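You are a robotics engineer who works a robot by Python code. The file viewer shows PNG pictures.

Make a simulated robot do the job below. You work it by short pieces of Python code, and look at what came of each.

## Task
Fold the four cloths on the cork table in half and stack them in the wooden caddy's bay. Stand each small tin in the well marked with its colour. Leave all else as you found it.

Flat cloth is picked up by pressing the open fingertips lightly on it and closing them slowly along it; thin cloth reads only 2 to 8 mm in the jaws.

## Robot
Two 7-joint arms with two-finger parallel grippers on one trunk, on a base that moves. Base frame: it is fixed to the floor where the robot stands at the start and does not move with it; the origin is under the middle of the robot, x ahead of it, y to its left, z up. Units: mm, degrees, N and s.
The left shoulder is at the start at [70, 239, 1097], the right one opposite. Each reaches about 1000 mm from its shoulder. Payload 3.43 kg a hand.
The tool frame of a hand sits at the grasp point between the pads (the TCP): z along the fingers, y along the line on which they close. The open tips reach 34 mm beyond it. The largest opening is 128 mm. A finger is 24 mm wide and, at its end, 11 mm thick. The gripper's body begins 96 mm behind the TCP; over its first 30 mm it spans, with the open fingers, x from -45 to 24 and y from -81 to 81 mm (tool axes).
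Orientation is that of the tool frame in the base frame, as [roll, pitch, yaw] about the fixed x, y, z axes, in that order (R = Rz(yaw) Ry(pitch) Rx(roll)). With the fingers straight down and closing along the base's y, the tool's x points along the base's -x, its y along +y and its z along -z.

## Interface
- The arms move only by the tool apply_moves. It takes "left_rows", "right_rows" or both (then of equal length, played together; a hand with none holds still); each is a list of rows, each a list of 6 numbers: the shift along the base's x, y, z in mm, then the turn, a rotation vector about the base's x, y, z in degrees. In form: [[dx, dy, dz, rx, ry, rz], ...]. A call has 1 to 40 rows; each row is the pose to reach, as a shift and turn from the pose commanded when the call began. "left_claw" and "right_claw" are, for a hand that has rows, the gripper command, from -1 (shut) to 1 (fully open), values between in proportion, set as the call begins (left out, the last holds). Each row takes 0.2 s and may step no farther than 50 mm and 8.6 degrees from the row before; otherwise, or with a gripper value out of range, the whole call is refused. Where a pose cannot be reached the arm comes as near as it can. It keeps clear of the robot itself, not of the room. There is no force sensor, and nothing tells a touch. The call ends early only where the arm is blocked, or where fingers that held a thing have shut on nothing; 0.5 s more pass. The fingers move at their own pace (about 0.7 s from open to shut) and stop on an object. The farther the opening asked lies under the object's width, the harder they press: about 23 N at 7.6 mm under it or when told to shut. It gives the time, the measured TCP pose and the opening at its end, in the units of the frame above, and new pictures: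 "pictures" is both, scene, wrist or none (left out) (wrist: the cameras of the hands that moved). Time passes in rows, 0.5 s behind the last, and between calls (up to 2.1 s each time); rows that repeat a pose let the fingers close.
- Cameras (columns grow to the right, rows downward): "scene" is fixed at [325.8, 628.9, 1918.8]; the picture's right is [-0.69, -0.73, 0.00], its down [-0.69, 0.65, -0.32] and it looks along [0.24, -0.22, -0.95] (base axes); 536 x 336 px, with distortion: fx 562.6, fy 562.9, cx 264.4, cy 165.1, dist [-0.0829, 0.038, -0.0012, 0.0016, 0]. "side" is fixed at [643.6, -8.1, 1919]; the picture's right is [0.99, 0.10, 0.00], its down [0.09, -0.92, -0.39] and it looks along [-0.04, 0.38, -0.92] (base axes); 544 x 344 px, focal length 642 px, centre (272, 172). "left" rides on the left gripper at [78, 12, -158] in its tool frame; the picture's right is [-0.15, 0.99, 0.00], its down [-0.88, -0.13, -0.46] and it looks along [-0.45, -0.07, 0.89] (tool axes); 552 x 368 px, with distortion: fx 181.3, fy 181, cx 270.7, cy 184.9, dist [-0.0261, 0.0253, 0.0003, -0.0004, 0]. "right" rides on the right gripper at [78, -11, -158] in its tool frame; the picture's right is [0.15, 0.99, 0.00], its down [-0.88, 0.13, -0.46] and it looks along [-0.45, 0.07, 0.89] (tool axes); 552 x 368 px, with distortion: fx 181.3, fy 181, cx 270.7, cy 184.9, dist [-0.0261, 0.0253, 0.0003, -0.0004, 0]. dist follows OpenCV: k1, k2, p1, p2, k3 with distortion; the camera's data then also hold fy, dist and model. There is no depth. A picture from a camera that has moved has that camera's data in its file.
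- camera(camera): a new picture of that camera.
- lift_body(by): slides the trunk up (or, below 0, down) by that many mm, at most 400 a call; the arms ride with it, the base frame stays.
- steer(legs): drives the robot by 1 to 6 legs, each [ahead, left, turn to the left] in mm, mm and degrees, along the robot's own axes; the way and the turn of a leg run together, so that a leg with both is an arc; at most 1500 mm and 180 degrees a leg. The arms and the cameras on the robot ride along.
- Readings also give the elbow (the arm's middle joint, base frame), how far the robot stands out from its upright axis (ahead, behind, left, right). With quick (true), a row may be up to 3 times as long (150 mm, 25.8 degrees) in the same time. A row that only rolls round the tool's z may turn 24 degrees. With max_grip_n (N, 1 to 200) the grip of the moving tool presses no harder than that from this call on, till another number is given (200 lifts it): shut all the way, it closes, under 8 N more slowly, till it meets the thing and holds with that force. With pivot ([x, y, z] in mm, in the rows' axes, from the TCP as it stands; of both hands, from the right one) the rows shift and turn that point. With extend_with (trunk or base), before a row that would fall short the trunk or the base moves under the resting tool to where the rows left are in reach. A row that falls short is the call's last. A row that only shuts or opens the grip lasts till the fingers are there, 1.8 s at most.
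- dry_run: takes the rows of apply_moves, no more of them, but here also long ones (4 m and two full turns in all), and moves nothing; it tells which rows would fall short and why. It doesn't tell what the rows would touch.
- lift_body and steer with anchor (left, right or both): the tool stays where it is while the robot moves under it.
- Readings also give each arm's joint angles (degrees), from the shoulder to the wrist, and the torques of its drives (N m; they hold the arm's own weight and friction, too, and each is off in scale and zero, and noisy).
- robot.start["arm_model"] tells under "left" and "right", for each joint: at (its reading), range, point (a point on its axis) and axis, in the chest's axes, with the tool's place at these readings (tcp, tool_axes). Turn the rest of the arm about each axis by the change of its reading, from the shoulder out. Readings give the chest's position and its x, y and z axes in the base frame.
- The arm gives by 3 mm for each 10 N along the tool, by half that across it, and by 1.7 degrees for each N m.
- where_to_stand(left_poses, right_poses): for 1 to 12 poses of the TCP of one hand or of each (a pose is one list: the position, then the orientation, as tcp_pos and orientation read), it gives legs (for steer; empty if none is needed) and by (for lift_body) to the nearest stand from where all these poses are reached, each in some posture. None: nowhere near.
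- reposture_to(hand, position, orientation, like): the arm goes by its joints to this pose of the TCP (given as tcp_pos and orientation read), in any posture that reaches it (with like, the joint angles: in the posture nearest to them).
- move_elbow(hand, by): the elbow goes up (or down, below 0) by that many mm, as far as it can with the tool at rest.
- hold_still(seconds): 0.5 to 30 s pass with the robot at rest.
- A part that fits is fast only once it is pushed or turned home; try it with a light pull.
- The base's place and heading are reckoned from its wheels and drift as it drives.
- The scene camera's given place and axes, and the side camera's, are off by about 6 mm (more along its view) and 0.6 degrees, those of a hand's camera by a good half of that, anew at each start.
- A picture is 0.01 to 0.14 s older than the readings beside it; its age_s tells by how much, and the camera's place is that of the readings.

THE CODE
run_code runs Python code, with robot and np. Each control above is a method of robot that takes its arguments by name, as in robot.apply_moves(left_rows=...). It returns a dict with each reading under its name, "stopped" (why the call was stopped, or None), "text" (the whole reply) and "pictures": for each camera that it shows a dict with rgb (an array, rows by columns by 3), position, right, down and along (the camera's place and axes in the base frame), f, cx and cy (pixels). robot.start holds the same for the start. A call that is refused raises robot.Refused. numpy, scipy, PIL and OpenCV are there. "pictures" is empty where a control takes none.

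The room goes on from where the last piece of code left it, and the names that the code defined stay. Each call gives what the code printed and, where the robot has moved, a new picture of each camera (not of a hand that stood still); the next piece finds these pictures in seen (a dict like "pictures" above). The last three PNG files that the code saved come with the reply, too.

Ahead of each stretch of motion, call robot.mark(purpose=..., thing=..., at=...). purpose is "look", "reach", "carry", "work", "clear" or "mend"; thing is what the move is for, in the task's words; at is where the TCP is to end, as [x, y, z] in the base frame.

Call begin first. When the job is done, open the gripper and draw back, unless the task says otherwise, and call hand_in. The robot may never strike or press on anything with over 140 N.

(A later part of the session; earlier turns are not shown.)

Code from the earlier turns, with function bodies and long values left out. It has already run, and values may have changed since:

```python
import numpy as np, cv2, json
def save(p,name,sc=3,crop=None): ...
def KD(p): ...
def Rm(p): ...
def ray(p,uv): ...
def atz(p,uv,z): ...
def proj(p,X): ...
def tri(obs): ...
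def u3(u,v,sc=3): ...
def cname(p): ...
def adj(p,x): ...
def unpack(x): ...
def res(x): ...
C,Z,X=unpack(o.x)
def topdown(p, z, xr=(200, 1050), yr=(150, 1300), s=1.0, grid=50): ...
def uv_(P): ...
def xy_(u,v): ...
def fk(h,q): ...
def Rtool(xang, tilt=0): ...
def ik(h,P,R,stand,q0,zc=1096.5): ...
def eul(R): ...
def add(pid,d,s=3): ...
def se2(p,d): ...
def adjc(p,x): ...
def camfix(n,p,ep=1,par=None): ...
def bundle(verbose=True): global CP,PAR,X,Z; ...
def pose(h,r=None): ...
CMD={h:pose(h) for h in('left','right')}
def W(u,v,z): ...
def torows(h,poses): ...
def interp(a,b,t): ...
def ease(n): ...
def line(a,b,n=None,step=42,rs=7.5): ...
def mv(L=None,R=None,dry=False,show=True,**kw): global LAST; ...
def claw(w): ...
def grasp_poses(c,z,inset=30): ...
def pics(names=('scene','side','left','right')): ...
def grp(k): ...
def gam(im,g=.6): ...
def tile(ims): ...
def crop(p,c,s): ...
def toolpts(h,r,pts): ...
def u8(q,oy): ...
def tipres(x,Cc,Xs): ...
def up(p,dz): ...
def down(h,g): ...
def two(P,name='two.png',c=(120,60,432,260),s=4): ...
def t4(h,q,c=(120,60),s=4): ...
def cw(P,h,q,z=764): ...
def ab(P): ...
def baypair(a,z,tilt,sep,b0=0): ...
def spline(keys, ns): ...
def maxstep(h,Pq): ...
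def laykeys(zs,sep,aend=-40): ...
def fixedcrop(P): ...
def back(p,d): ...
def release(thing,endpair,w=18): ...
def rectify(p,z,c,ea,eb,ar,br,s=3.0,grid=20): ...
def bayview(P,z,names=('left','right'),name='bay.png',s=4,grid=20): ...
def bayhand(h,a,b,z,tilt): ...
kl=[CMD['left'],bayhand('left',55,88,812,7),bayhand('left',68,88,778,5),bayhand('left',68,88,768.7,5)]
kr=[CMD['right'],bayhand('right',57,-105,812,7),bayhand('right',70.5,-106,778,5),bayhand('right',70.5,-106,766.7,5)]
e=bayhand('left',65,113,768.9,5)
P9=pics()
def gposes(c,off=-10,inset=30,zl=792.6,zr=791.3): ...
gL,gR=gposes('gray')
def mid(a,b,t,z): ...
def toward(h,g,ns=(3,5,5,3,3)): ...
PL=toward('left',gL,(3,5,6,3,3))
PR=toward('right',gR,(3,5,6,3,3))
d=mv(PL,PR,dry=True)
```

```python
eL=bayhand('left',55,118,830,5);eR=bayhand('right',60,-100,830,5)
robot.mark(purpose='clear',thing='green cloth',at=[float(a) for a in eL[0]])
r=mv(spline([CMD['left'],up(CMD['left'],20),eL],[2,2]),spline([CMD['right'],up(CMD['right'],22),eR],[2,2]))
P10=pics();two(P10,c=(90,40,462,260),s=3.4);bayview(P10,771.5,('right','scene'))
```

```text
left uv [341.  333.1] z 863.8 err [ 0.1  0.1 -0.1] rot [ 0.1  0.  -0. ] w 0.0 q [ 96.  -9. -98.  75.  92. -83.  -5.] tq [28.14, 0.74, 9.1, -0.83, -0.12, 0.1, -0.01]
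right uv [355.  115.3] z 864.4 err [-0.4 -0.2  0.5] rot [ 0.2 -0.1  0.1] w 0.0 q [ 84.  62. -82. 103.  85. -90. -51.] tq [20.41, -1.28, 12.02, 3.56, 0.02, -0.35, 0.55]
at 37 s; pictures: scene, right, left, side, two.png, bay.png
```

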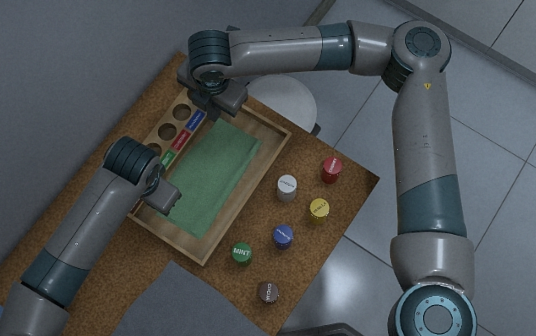

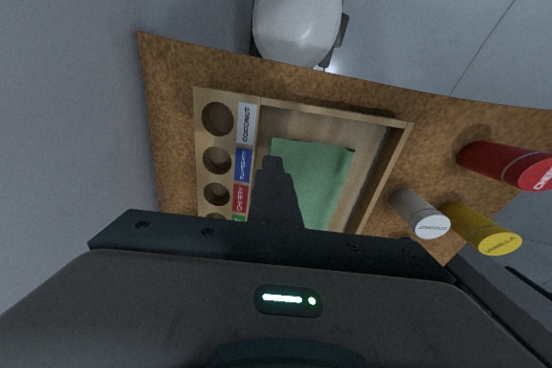

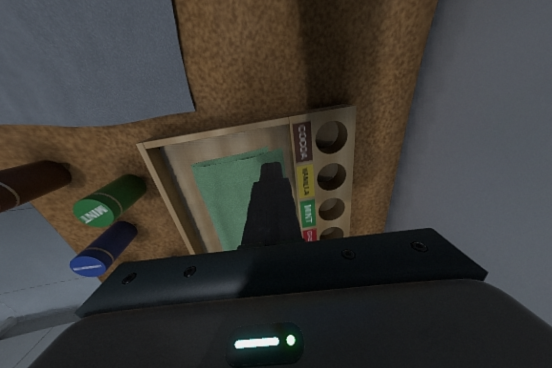

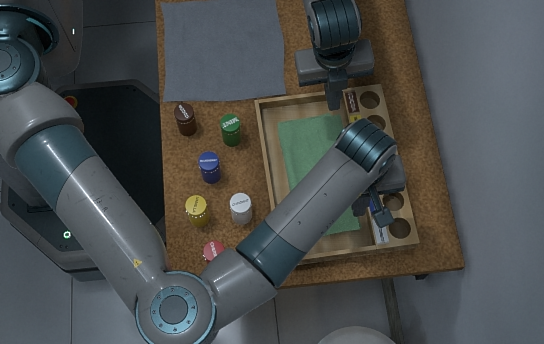

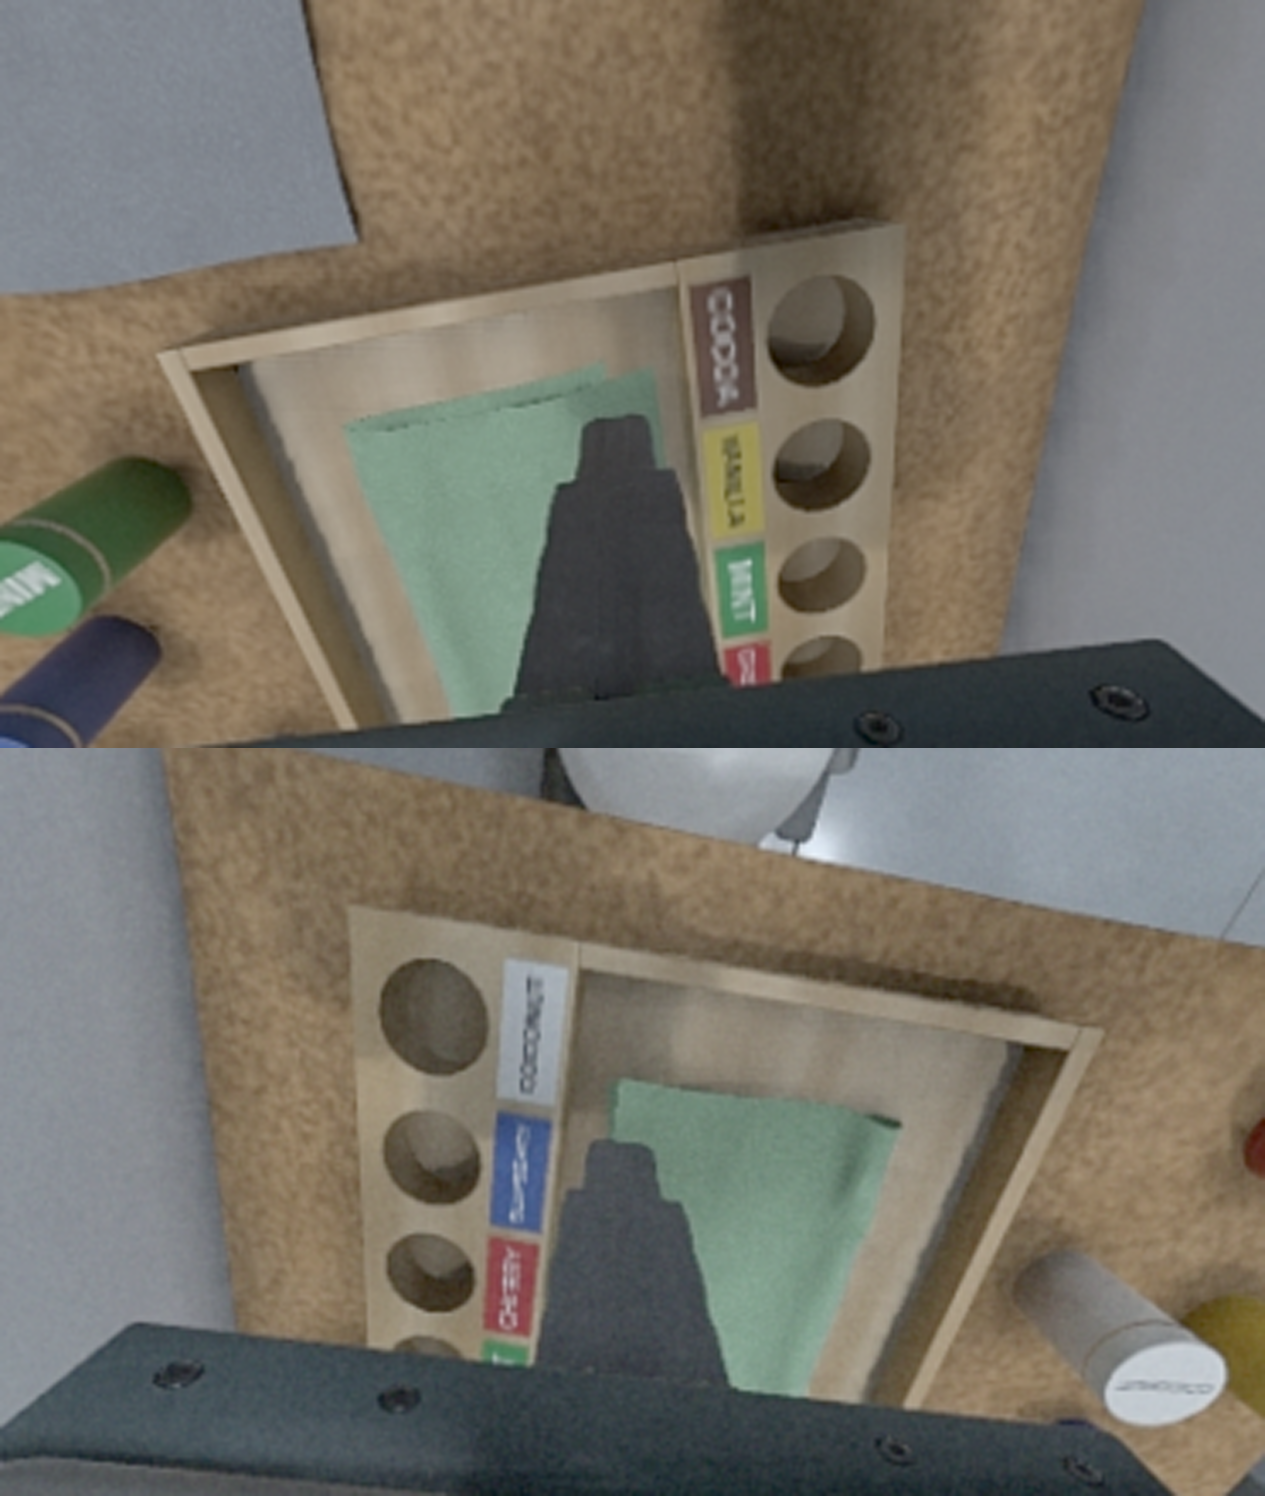

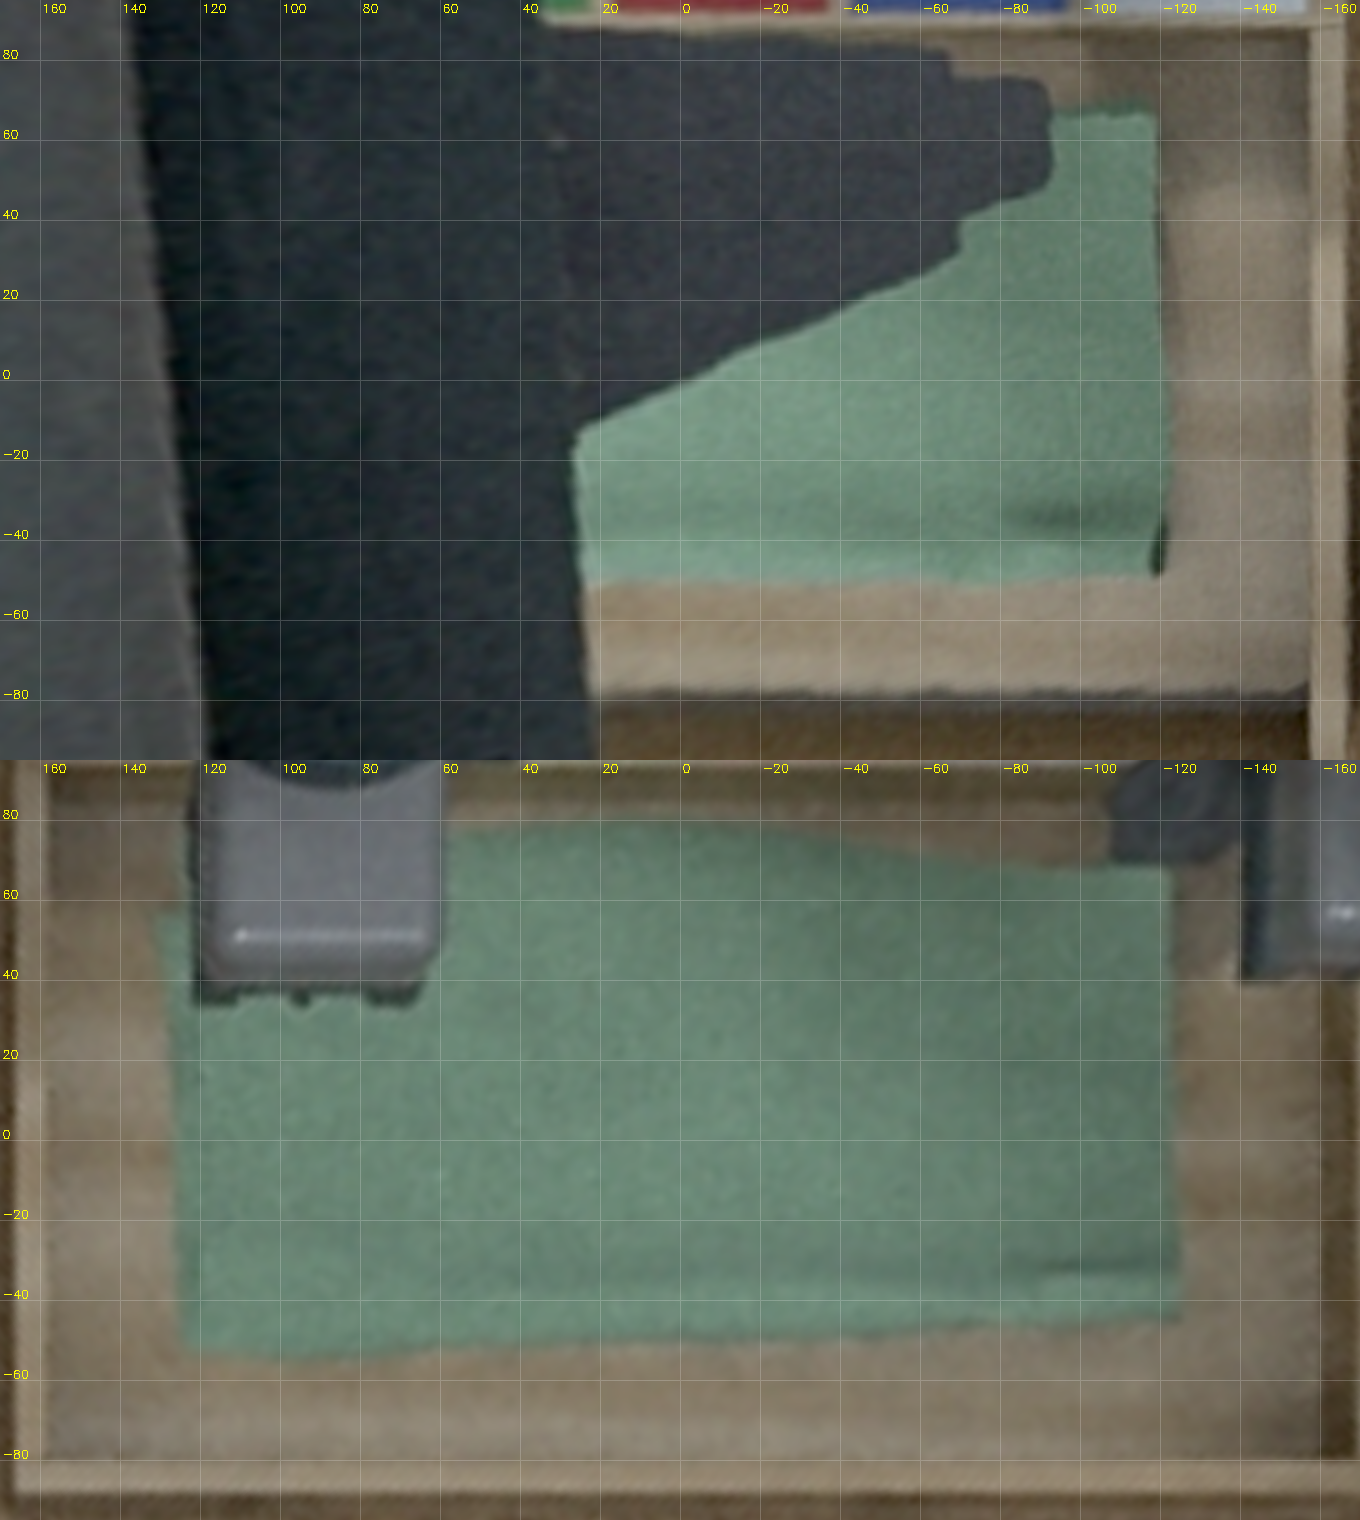

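```python
def toward(h,g,ns=(5,6,3,3),zm=915):
    c=CMD[h]
    return spline([c,mid(c,g,.45,zm),mid(c,g,.985,878),up(g,12),g],ns)
PL=toward('left',gL);PR=toward('right',gR);print(maxstep('left',PL),maxstep('right',PR))
robot.mark(purpose='reach',thing='grey cloth',at=[float(a) for a in gL[0]])
r=mv(PL,PR,left_claw=claw(45),right_claw=claw(45))
Pa=pics();two(Pa);bayview(Pa,771.5,('side','scene'))
```

```text
(np.float64(41.4), np.float64(0.7)) (np.float64(45.1), np.float64(0.7))
left uv [127.2 624.7] z 796.1 err [-0.1  1.1  3.5] rot [-0.  -0.3  0. ] w 45.4 q [  91.   30. -104.  140.   79.  -80.   20.] tq [18.38, -1.64, 5.06, 1.5, -0.07, 0.38, 0.03]
right uv [124.4 436. ] z 795.3 err [-1.1  1.   4. ] rot [ 0.  -0.1  0.2] w 44.6 q [ 79.  28. -92. 138.  79. -93.  21.] tq [18.78, -1.31, 6.84, 4.05, 0.13, -0.22, 0.58]
at 41 s; pictures: scene, right, left, side, two.png, bay.png
```

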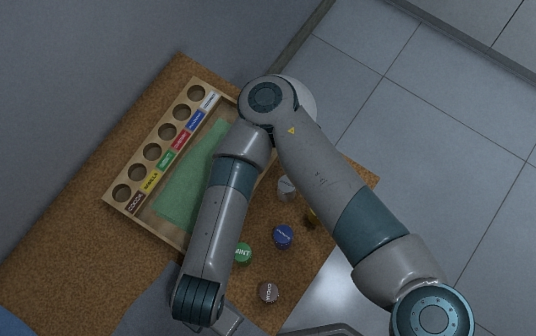

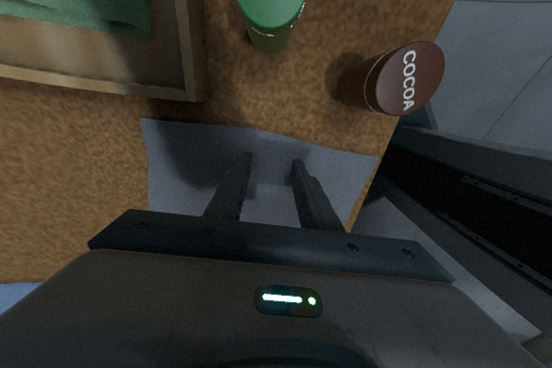

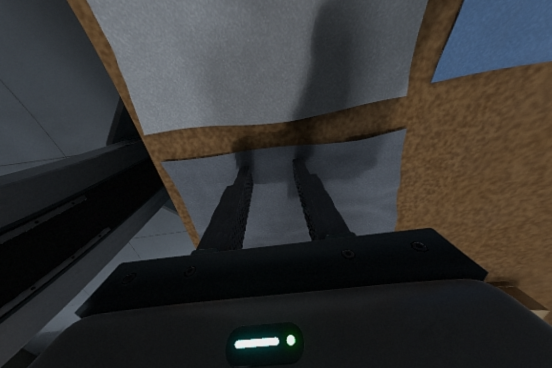

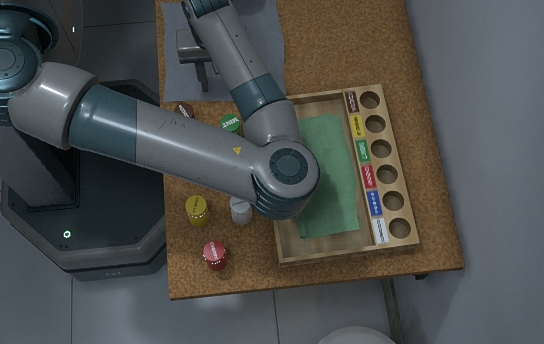

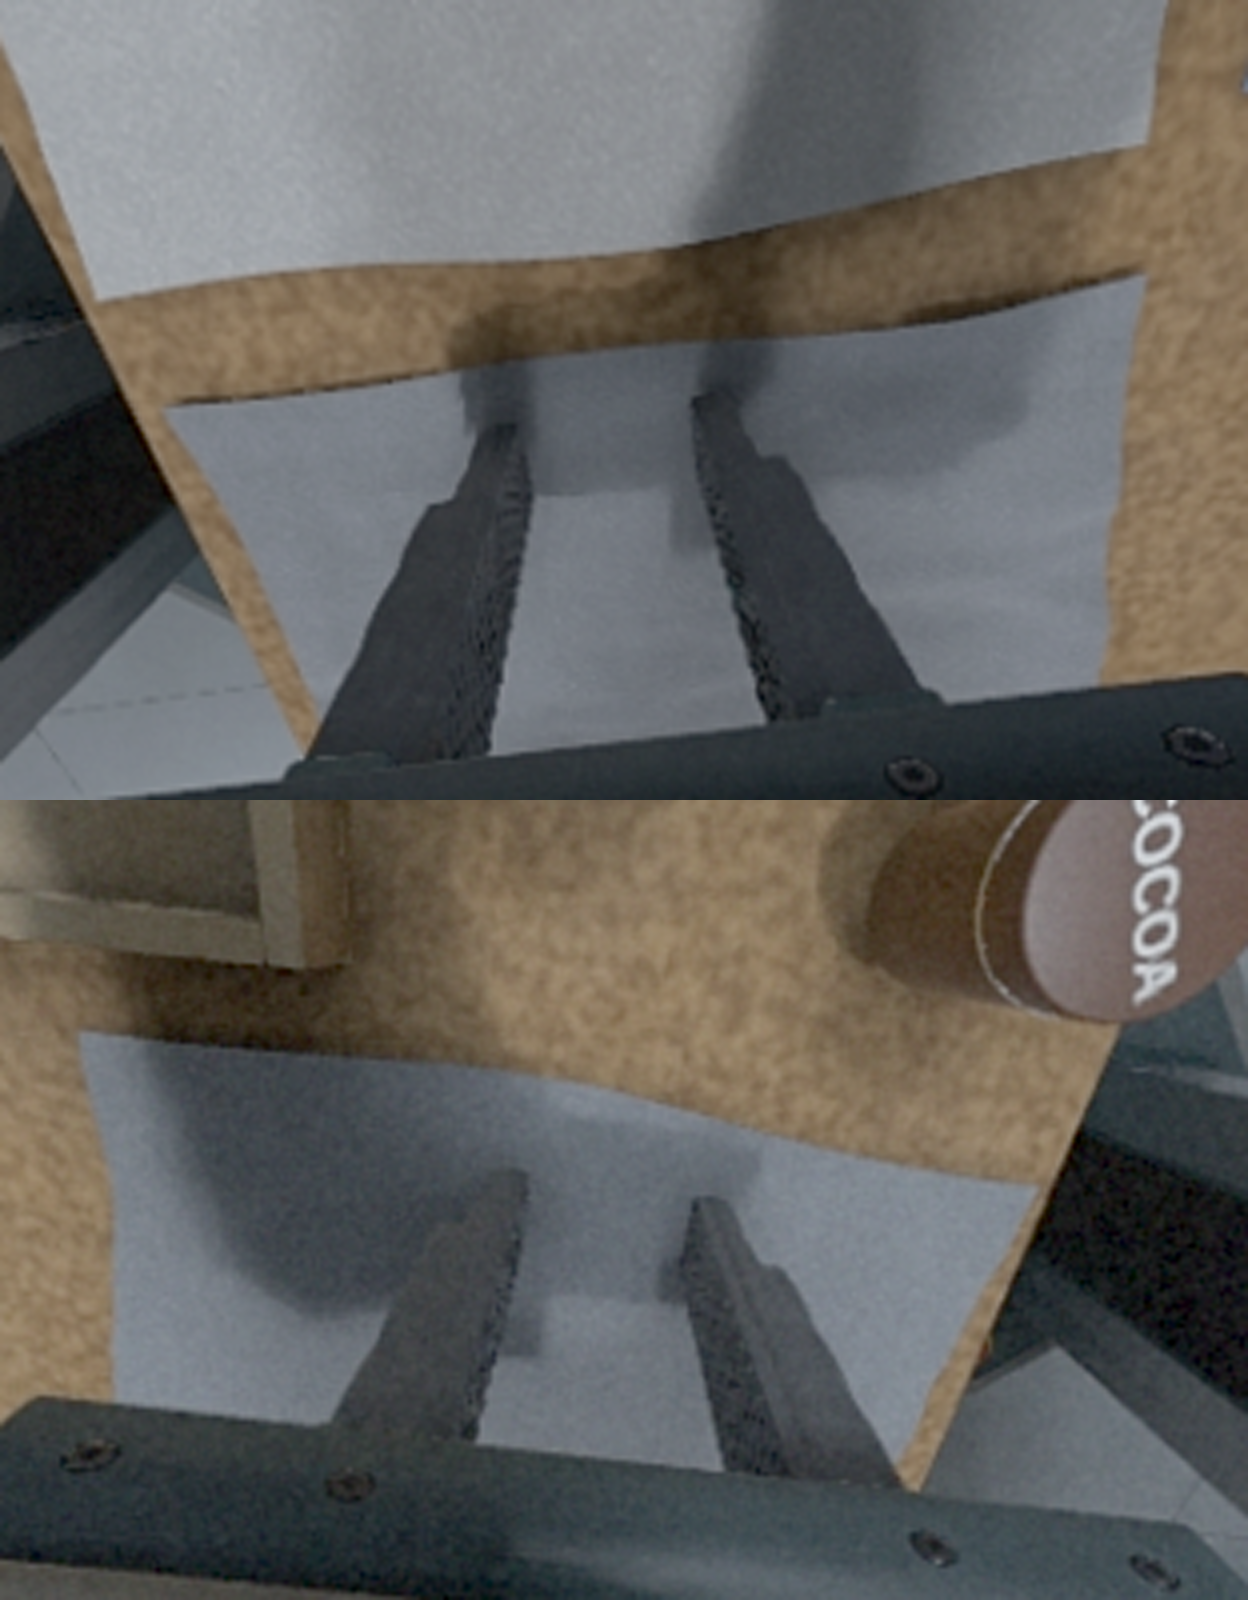

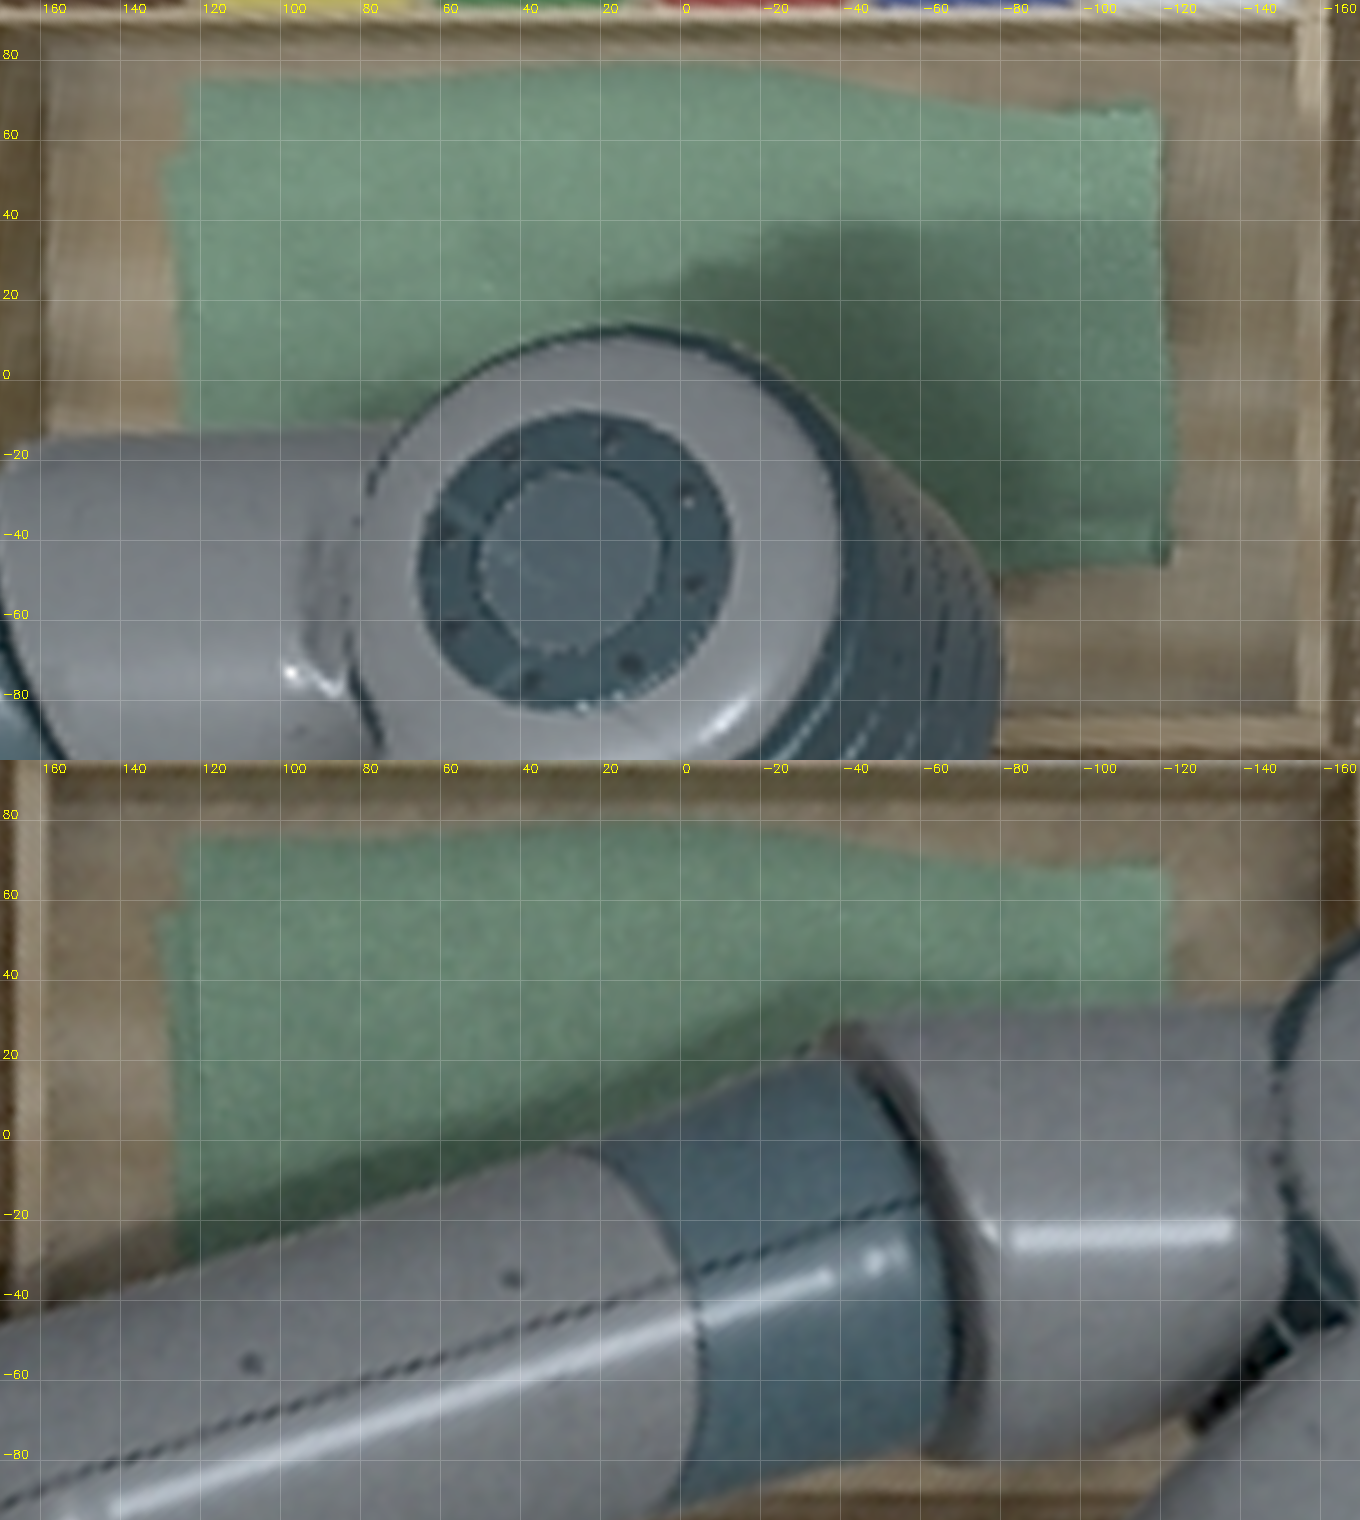

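```python
robot.mark(purpose='work',thing='fold the grey cloth',at=[float(a) for a in gL[0]])
r=mv([gL]*4,[gR]*4,left_claw=-1,right_claw=-1,max_grip_n=13)
Pb=pics(('left','right'));two(Pb)
```

```text
left uv [128.3 624.4] z 796.1 err [1.  1.  3.5] rot [-0.1 -0.2 -0.2] w 2.2 q [  91.   30. -104.  140.   80.  -80.   19.] tq [17.48, -0.28, 4.58, 1.59, 0.09, 0.32, 0.01]
right uv [124.  435.8] z 795.3 err [-1.5  0.7  4. ] rot [-0.   0.2  0.1] w 2.2 q [ 79.  28. -92. 138.  79. -93.  21.] tq [19.5, -1.54, 6.76, 2.82, -0.69, -0.45, 0.54]
at 44 s; pictures: scene, right, left, side, two.png
```

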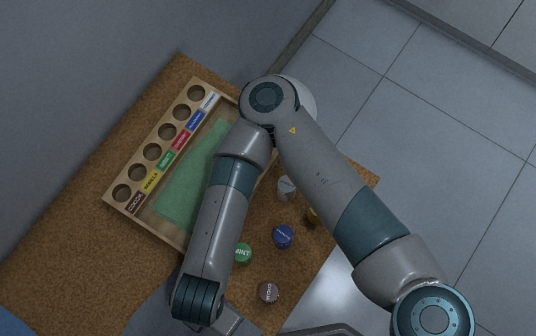

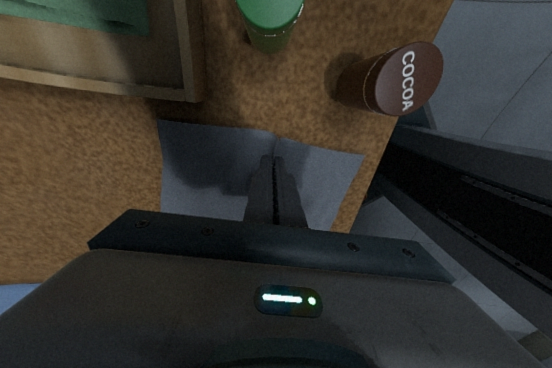

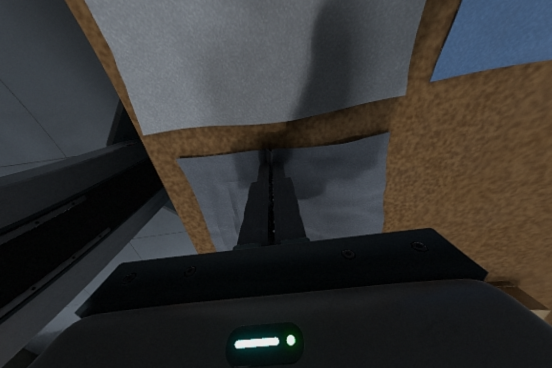

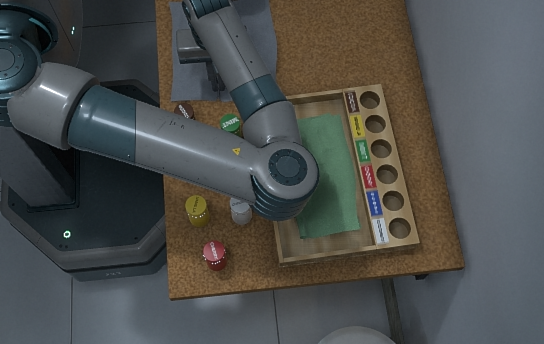

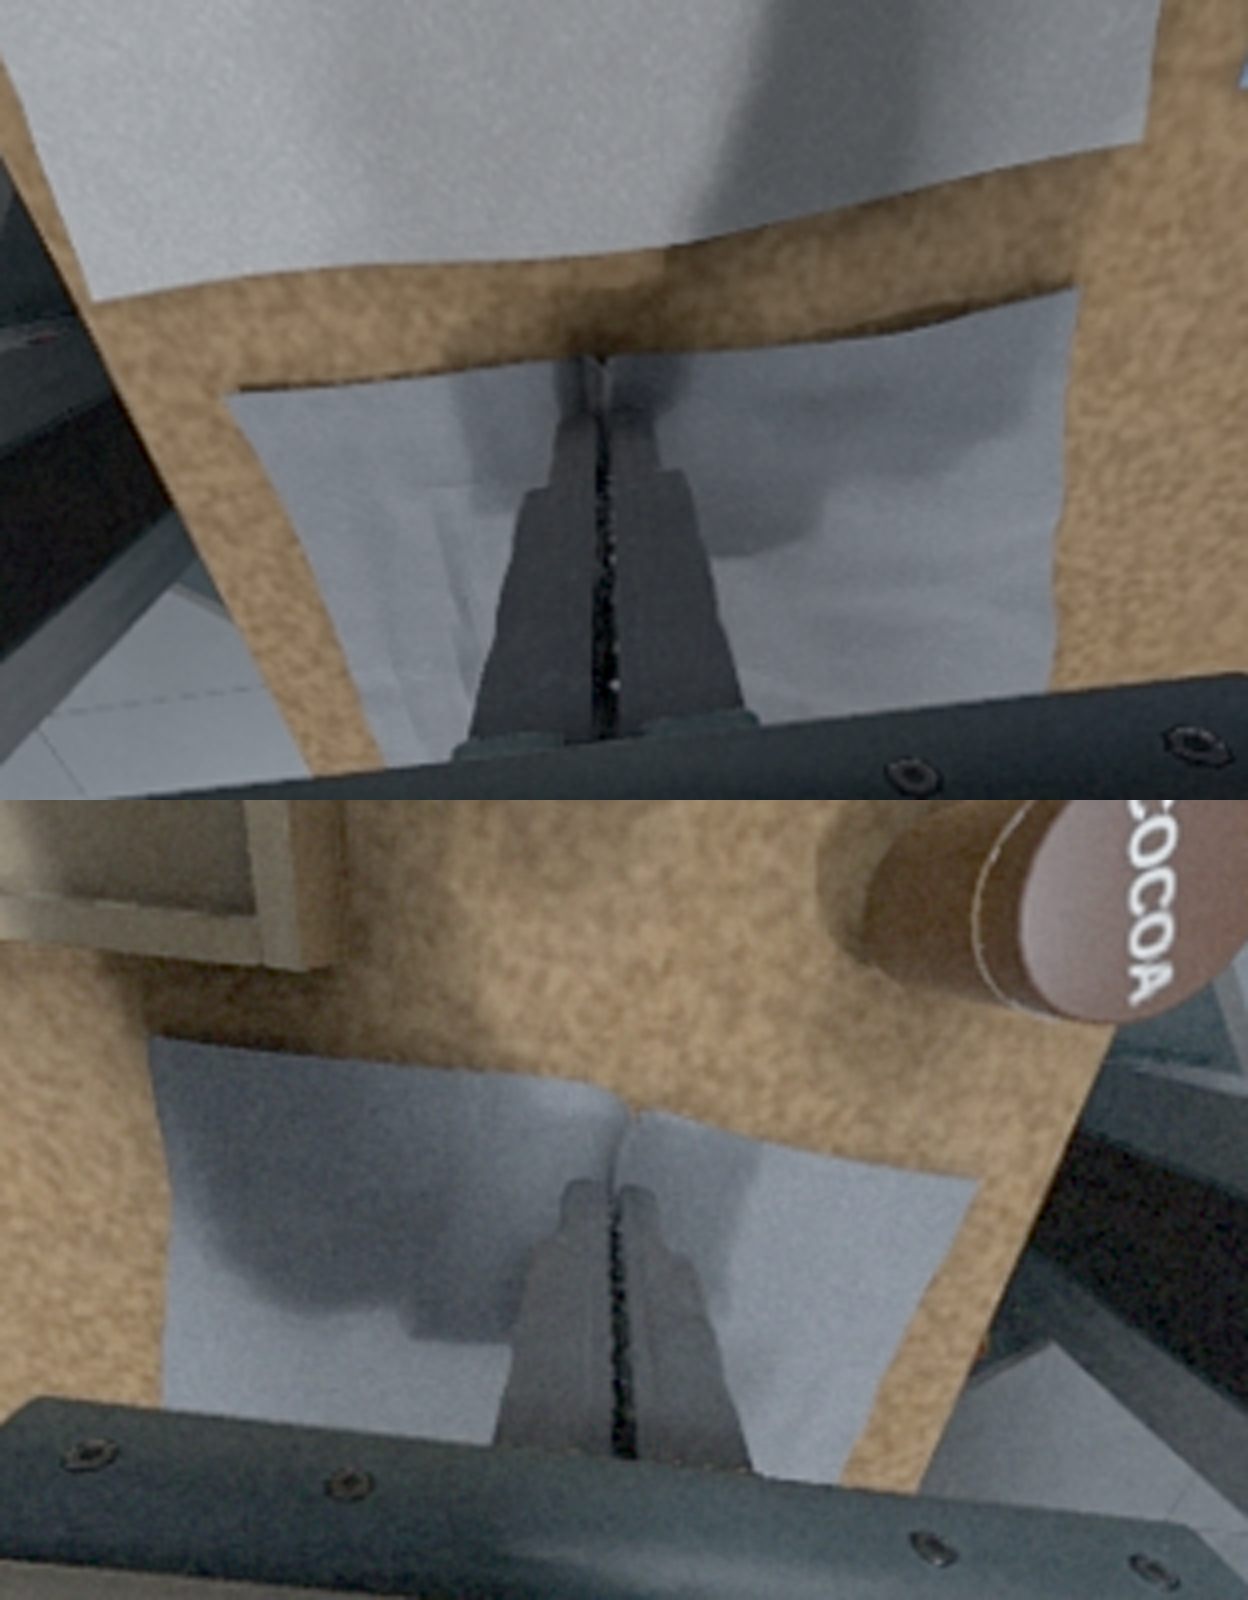

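```python
def halves(P,Ln,Lf,Rn,Rf):
    for h,n,f in(('left',Ln,Lf),('right',Rn,Rf)):
        c=uv_(pose(h)[0]);a,b=cw(P,h,n),cw(P,h,f);print(h,a,b,'near',round(c[0]-a[0],1),'far',round(b[0]-c[0],1))
halves(Pa,(163,408),(1146,274),(1037,1187),(80,1031))
halves(Pb,(226,396),(1080,286),(980,1181),(148,1036))
def carryplan(zs,aend,nl=6,nc=(6,5),ztop=985,b0=3,tilt=27):
    sep=np.linalg.norm((CMD['left'][0]-CMD['right'][0])[:2])+1.5
    K=[baypair(*k,sep,b0) for k in[(122,926,10),(98,886,15),(45,855,20),(0,828,24),(-32,max(803,zs+24),tilt),(aend,zs+12,tilt)]]
    out=[]
    for i,h in enumerate(('left','right')):
        c=CMD[h];k0=K[0][i]
        a=(np.r_[c[0][:2],925],c[1]);a=(a[0]+np.r_[(k0[0]-c[0])[:2]*.03,0],a[1])
        out.append(spline([c,a,mid(c,k0,.45,ztop)]+[k[i] for k in K],[nl,*nc,3,3,3,2,2]))
    return out,sep
(PL,PR),sep=carryplan(775,-45,ztop=1000)
print(maxstep('left',PL),maxstep('right',PR),len(PL))
for p,R_ in PR: t=p+34*R_[:,2];print(uv_(t),round(t[2]),end='; ')
d=mv(PL,PR,dry=True)
```

```text
left [ 12.3 656.3] [265.6 650.6] near 116.0 far 137.3
right [  8.8 408.1] [260.9 402.6] near 115.2 far 136.9
left [ 31.1 656.8] [250.8 649.5] near 97.2 far 122.6
right [ 24.1 408.7] [243.3 401. ] near 99.9 far 119.3
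(np.float64(59.2), np.float64(1.9)) (np.float64(60.3), np.float64(1.9)) 30
[125.6 434.5] 773; [126.4 433.7] 795; [127.7 432.4] 820; [129.4 430.5] 847; [131.5 428.3] 871; [134.  425.6] 891; [141.5 417.7] 908; [157.2 401.2] 925; [178.9 378.5] 941; [204.4 351.9] 954; [231.5 323.6] 963; [257.9 295.9] 966; [291.1 261.8] 964; [333.3 218.8] 957; [375.1 175.8] 947; [407.2 141.9] 937; [420.  126.1] 926; [416.2 124.3] 914; [407.2 124.8] 899; [396.  125.1] 886; [380.9 124.4] 875; [361.5 123.6] 865; [343.1 122.8] 855; [327.6 122.1] 846; [313.  121.4] 838; [298.1 120.8] 828; [280.6 120. ] 815; [266.1 119.4] 803; [257.4 119. ] 793; [253.1 118.8] 787; every row is in reach
at 44 s; pictures: scene, side
```

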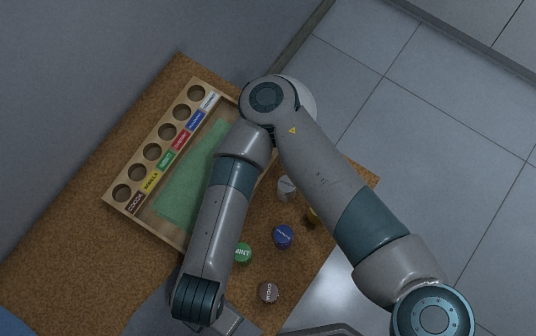

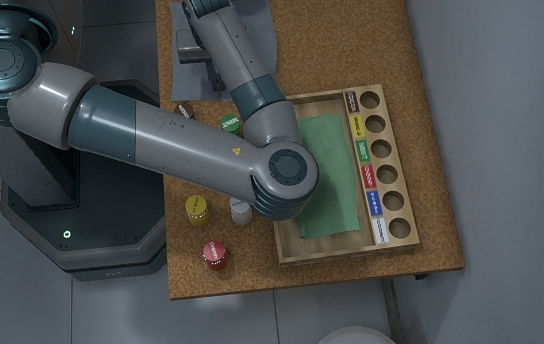

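```python
(PL,PR),sep=carryplan(775,-45,nc=(6,7),ztop=1000)
print(maxstep('left',PL),maxstep('right',PR),len(PL))
robot.mark(purpose='carry',thing='grey cloth into the bay',at=[float(a) for a in PL[-1][0]])
r=mv(PL,PR,max_grip_n=200,left_claw=-1,right_claw=-1)
Pc=pics();two(Pc,c=(90,40,462,260),s=3.4);bayview(Pc,774,('side','scene'))
```

```text
(np.float64(43.0), np.float64(1.9)) (np.float64(43.8), np.float64(1.9)) 32
left uv [229.5 308.4] z 817.7 err [0.1 0.2 0.4] rot [ 0.  -0.  -0.2] w 1.8 q [ 101.  -17. -110.  100.   72.  -80.   34.] tq [21.9, 3.5, 7.72, -0.5, -0.26, -0.29, 0.06]
right uv [236.9 118.5] z 818.5 err [-0.9  0.2  1.2] rot [ 0.3  0.2 -0.1] w 1.8 q [ 72.  82. -84. 137.  57. -68. -31.] tq [10.99, 3.94, 9.12, 3.74, -0.63, -0.4, 0.49]
at 51 s; pictures: scene, right, left, side, two.png, bay.png
```

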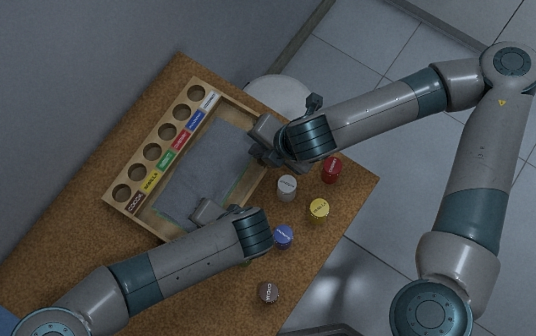

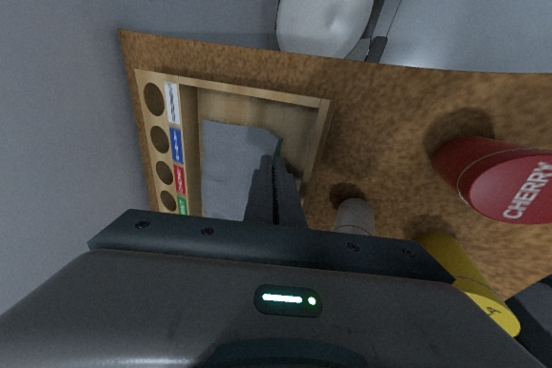

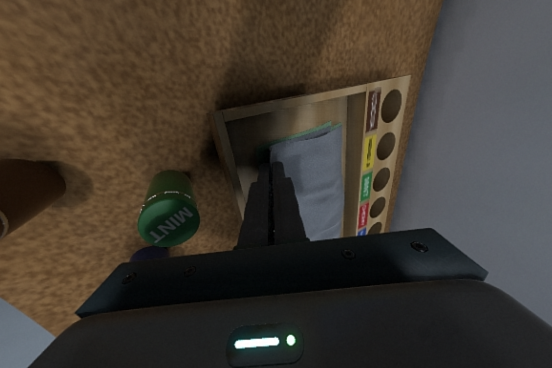

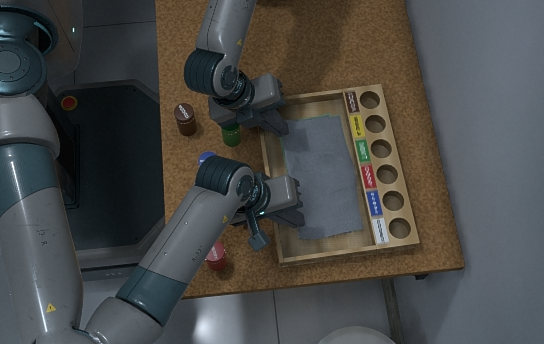

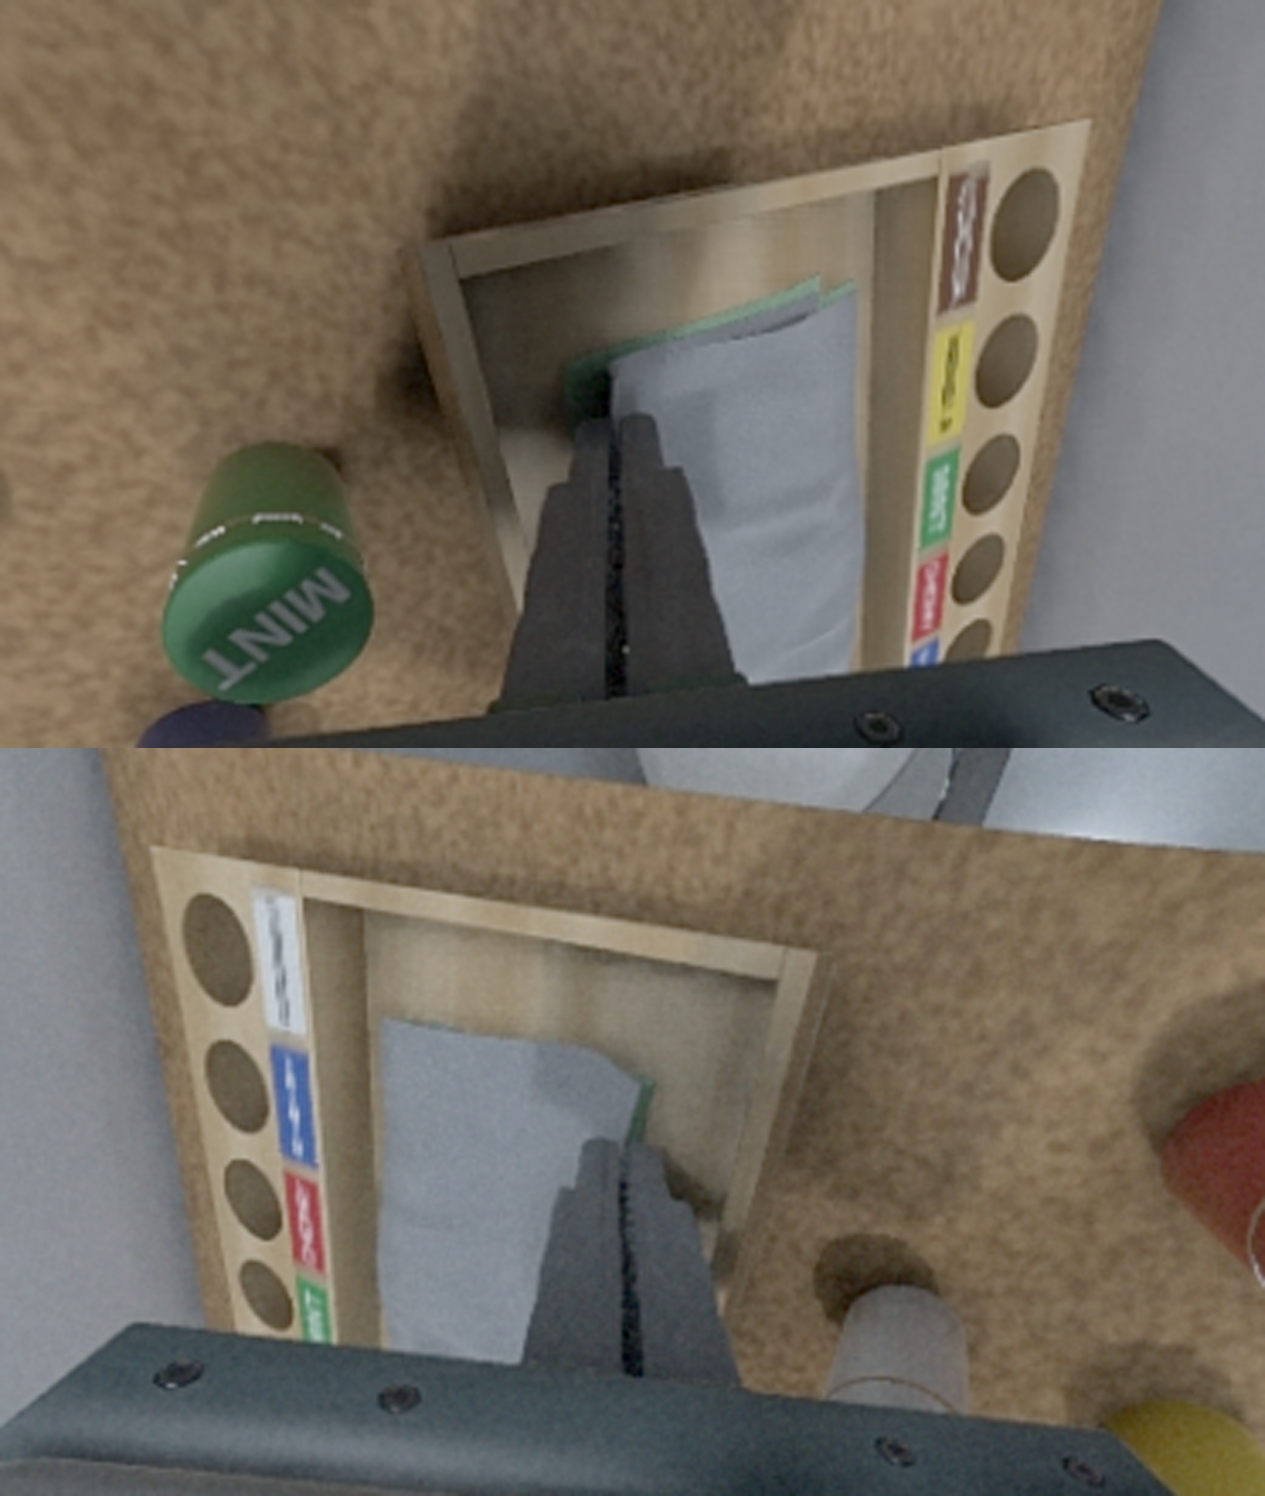

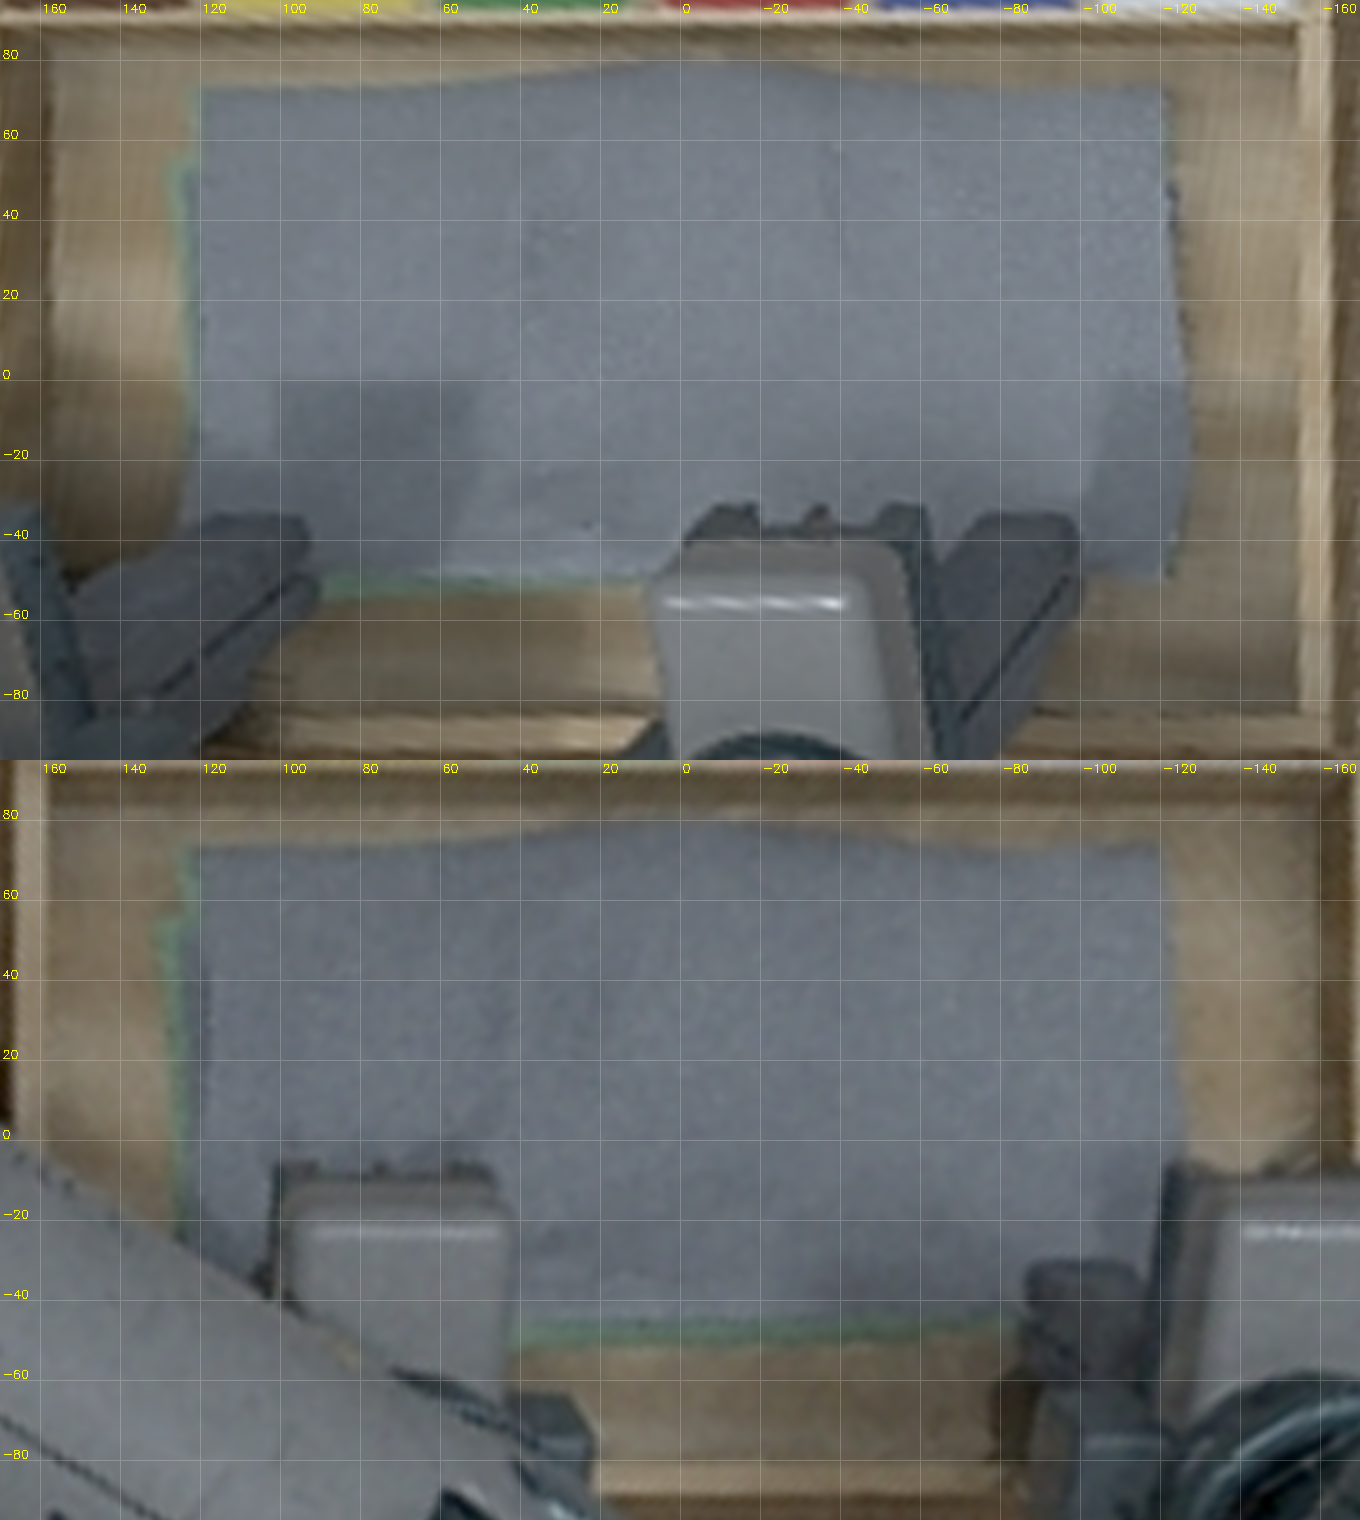

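```python
r=release('grey cloth',baypair(-60,868,15,sep,15))
Pd=pics();bayview(Pd,774,('left','right'));bayview(Pd,774,('side','scene'),'bay2.png')
X['blue_fl']=X['blue_nl']+X['blue_fr']-X['blue_nr']
gL,gR=gposes('blue',zl=792.8,zr=791.4);print(uv_(gL[0]),uv_(gR[0]))
PL=toward('left',gL,(8,10,3,3),920);PR=toward('right',gR,(8,10,3,3),920);print(maxstep('left',PL),maxstep('right',PR))
d=mv(PL,PR,dry=True)
```

```text
left uv [220.8 319.7] z 900.7 err [ 0.4  0.  -0.1] rot [-0.   0.1 -0. ] w 18.0 q [105. -11. -98.  99.  89. -82.  22.] tq [22.71, 4.02, 9.32, -1.52, -0.28, 0.02, 0.02]
right uv [227.9 129.5] z 901.3 err [-0.9 -0.4  0.5] rot [ 0.  -0.2 -0.1] w 18.0 q [ 83.  77. -75. 134.  82. -88. -36.] tq [13.51, -0.53, 9.92, 2.61, -0.23, -0.21, 0.64]
[397.6 902.3] [395.4 714.3]
(np.float64(41.8), np.float64(1.1)) (np.float64(41.7), np.float64(1.1))
every row is in reach
at 53 s; pictures: scene, right, left, side, bay.png, bay2.png
```

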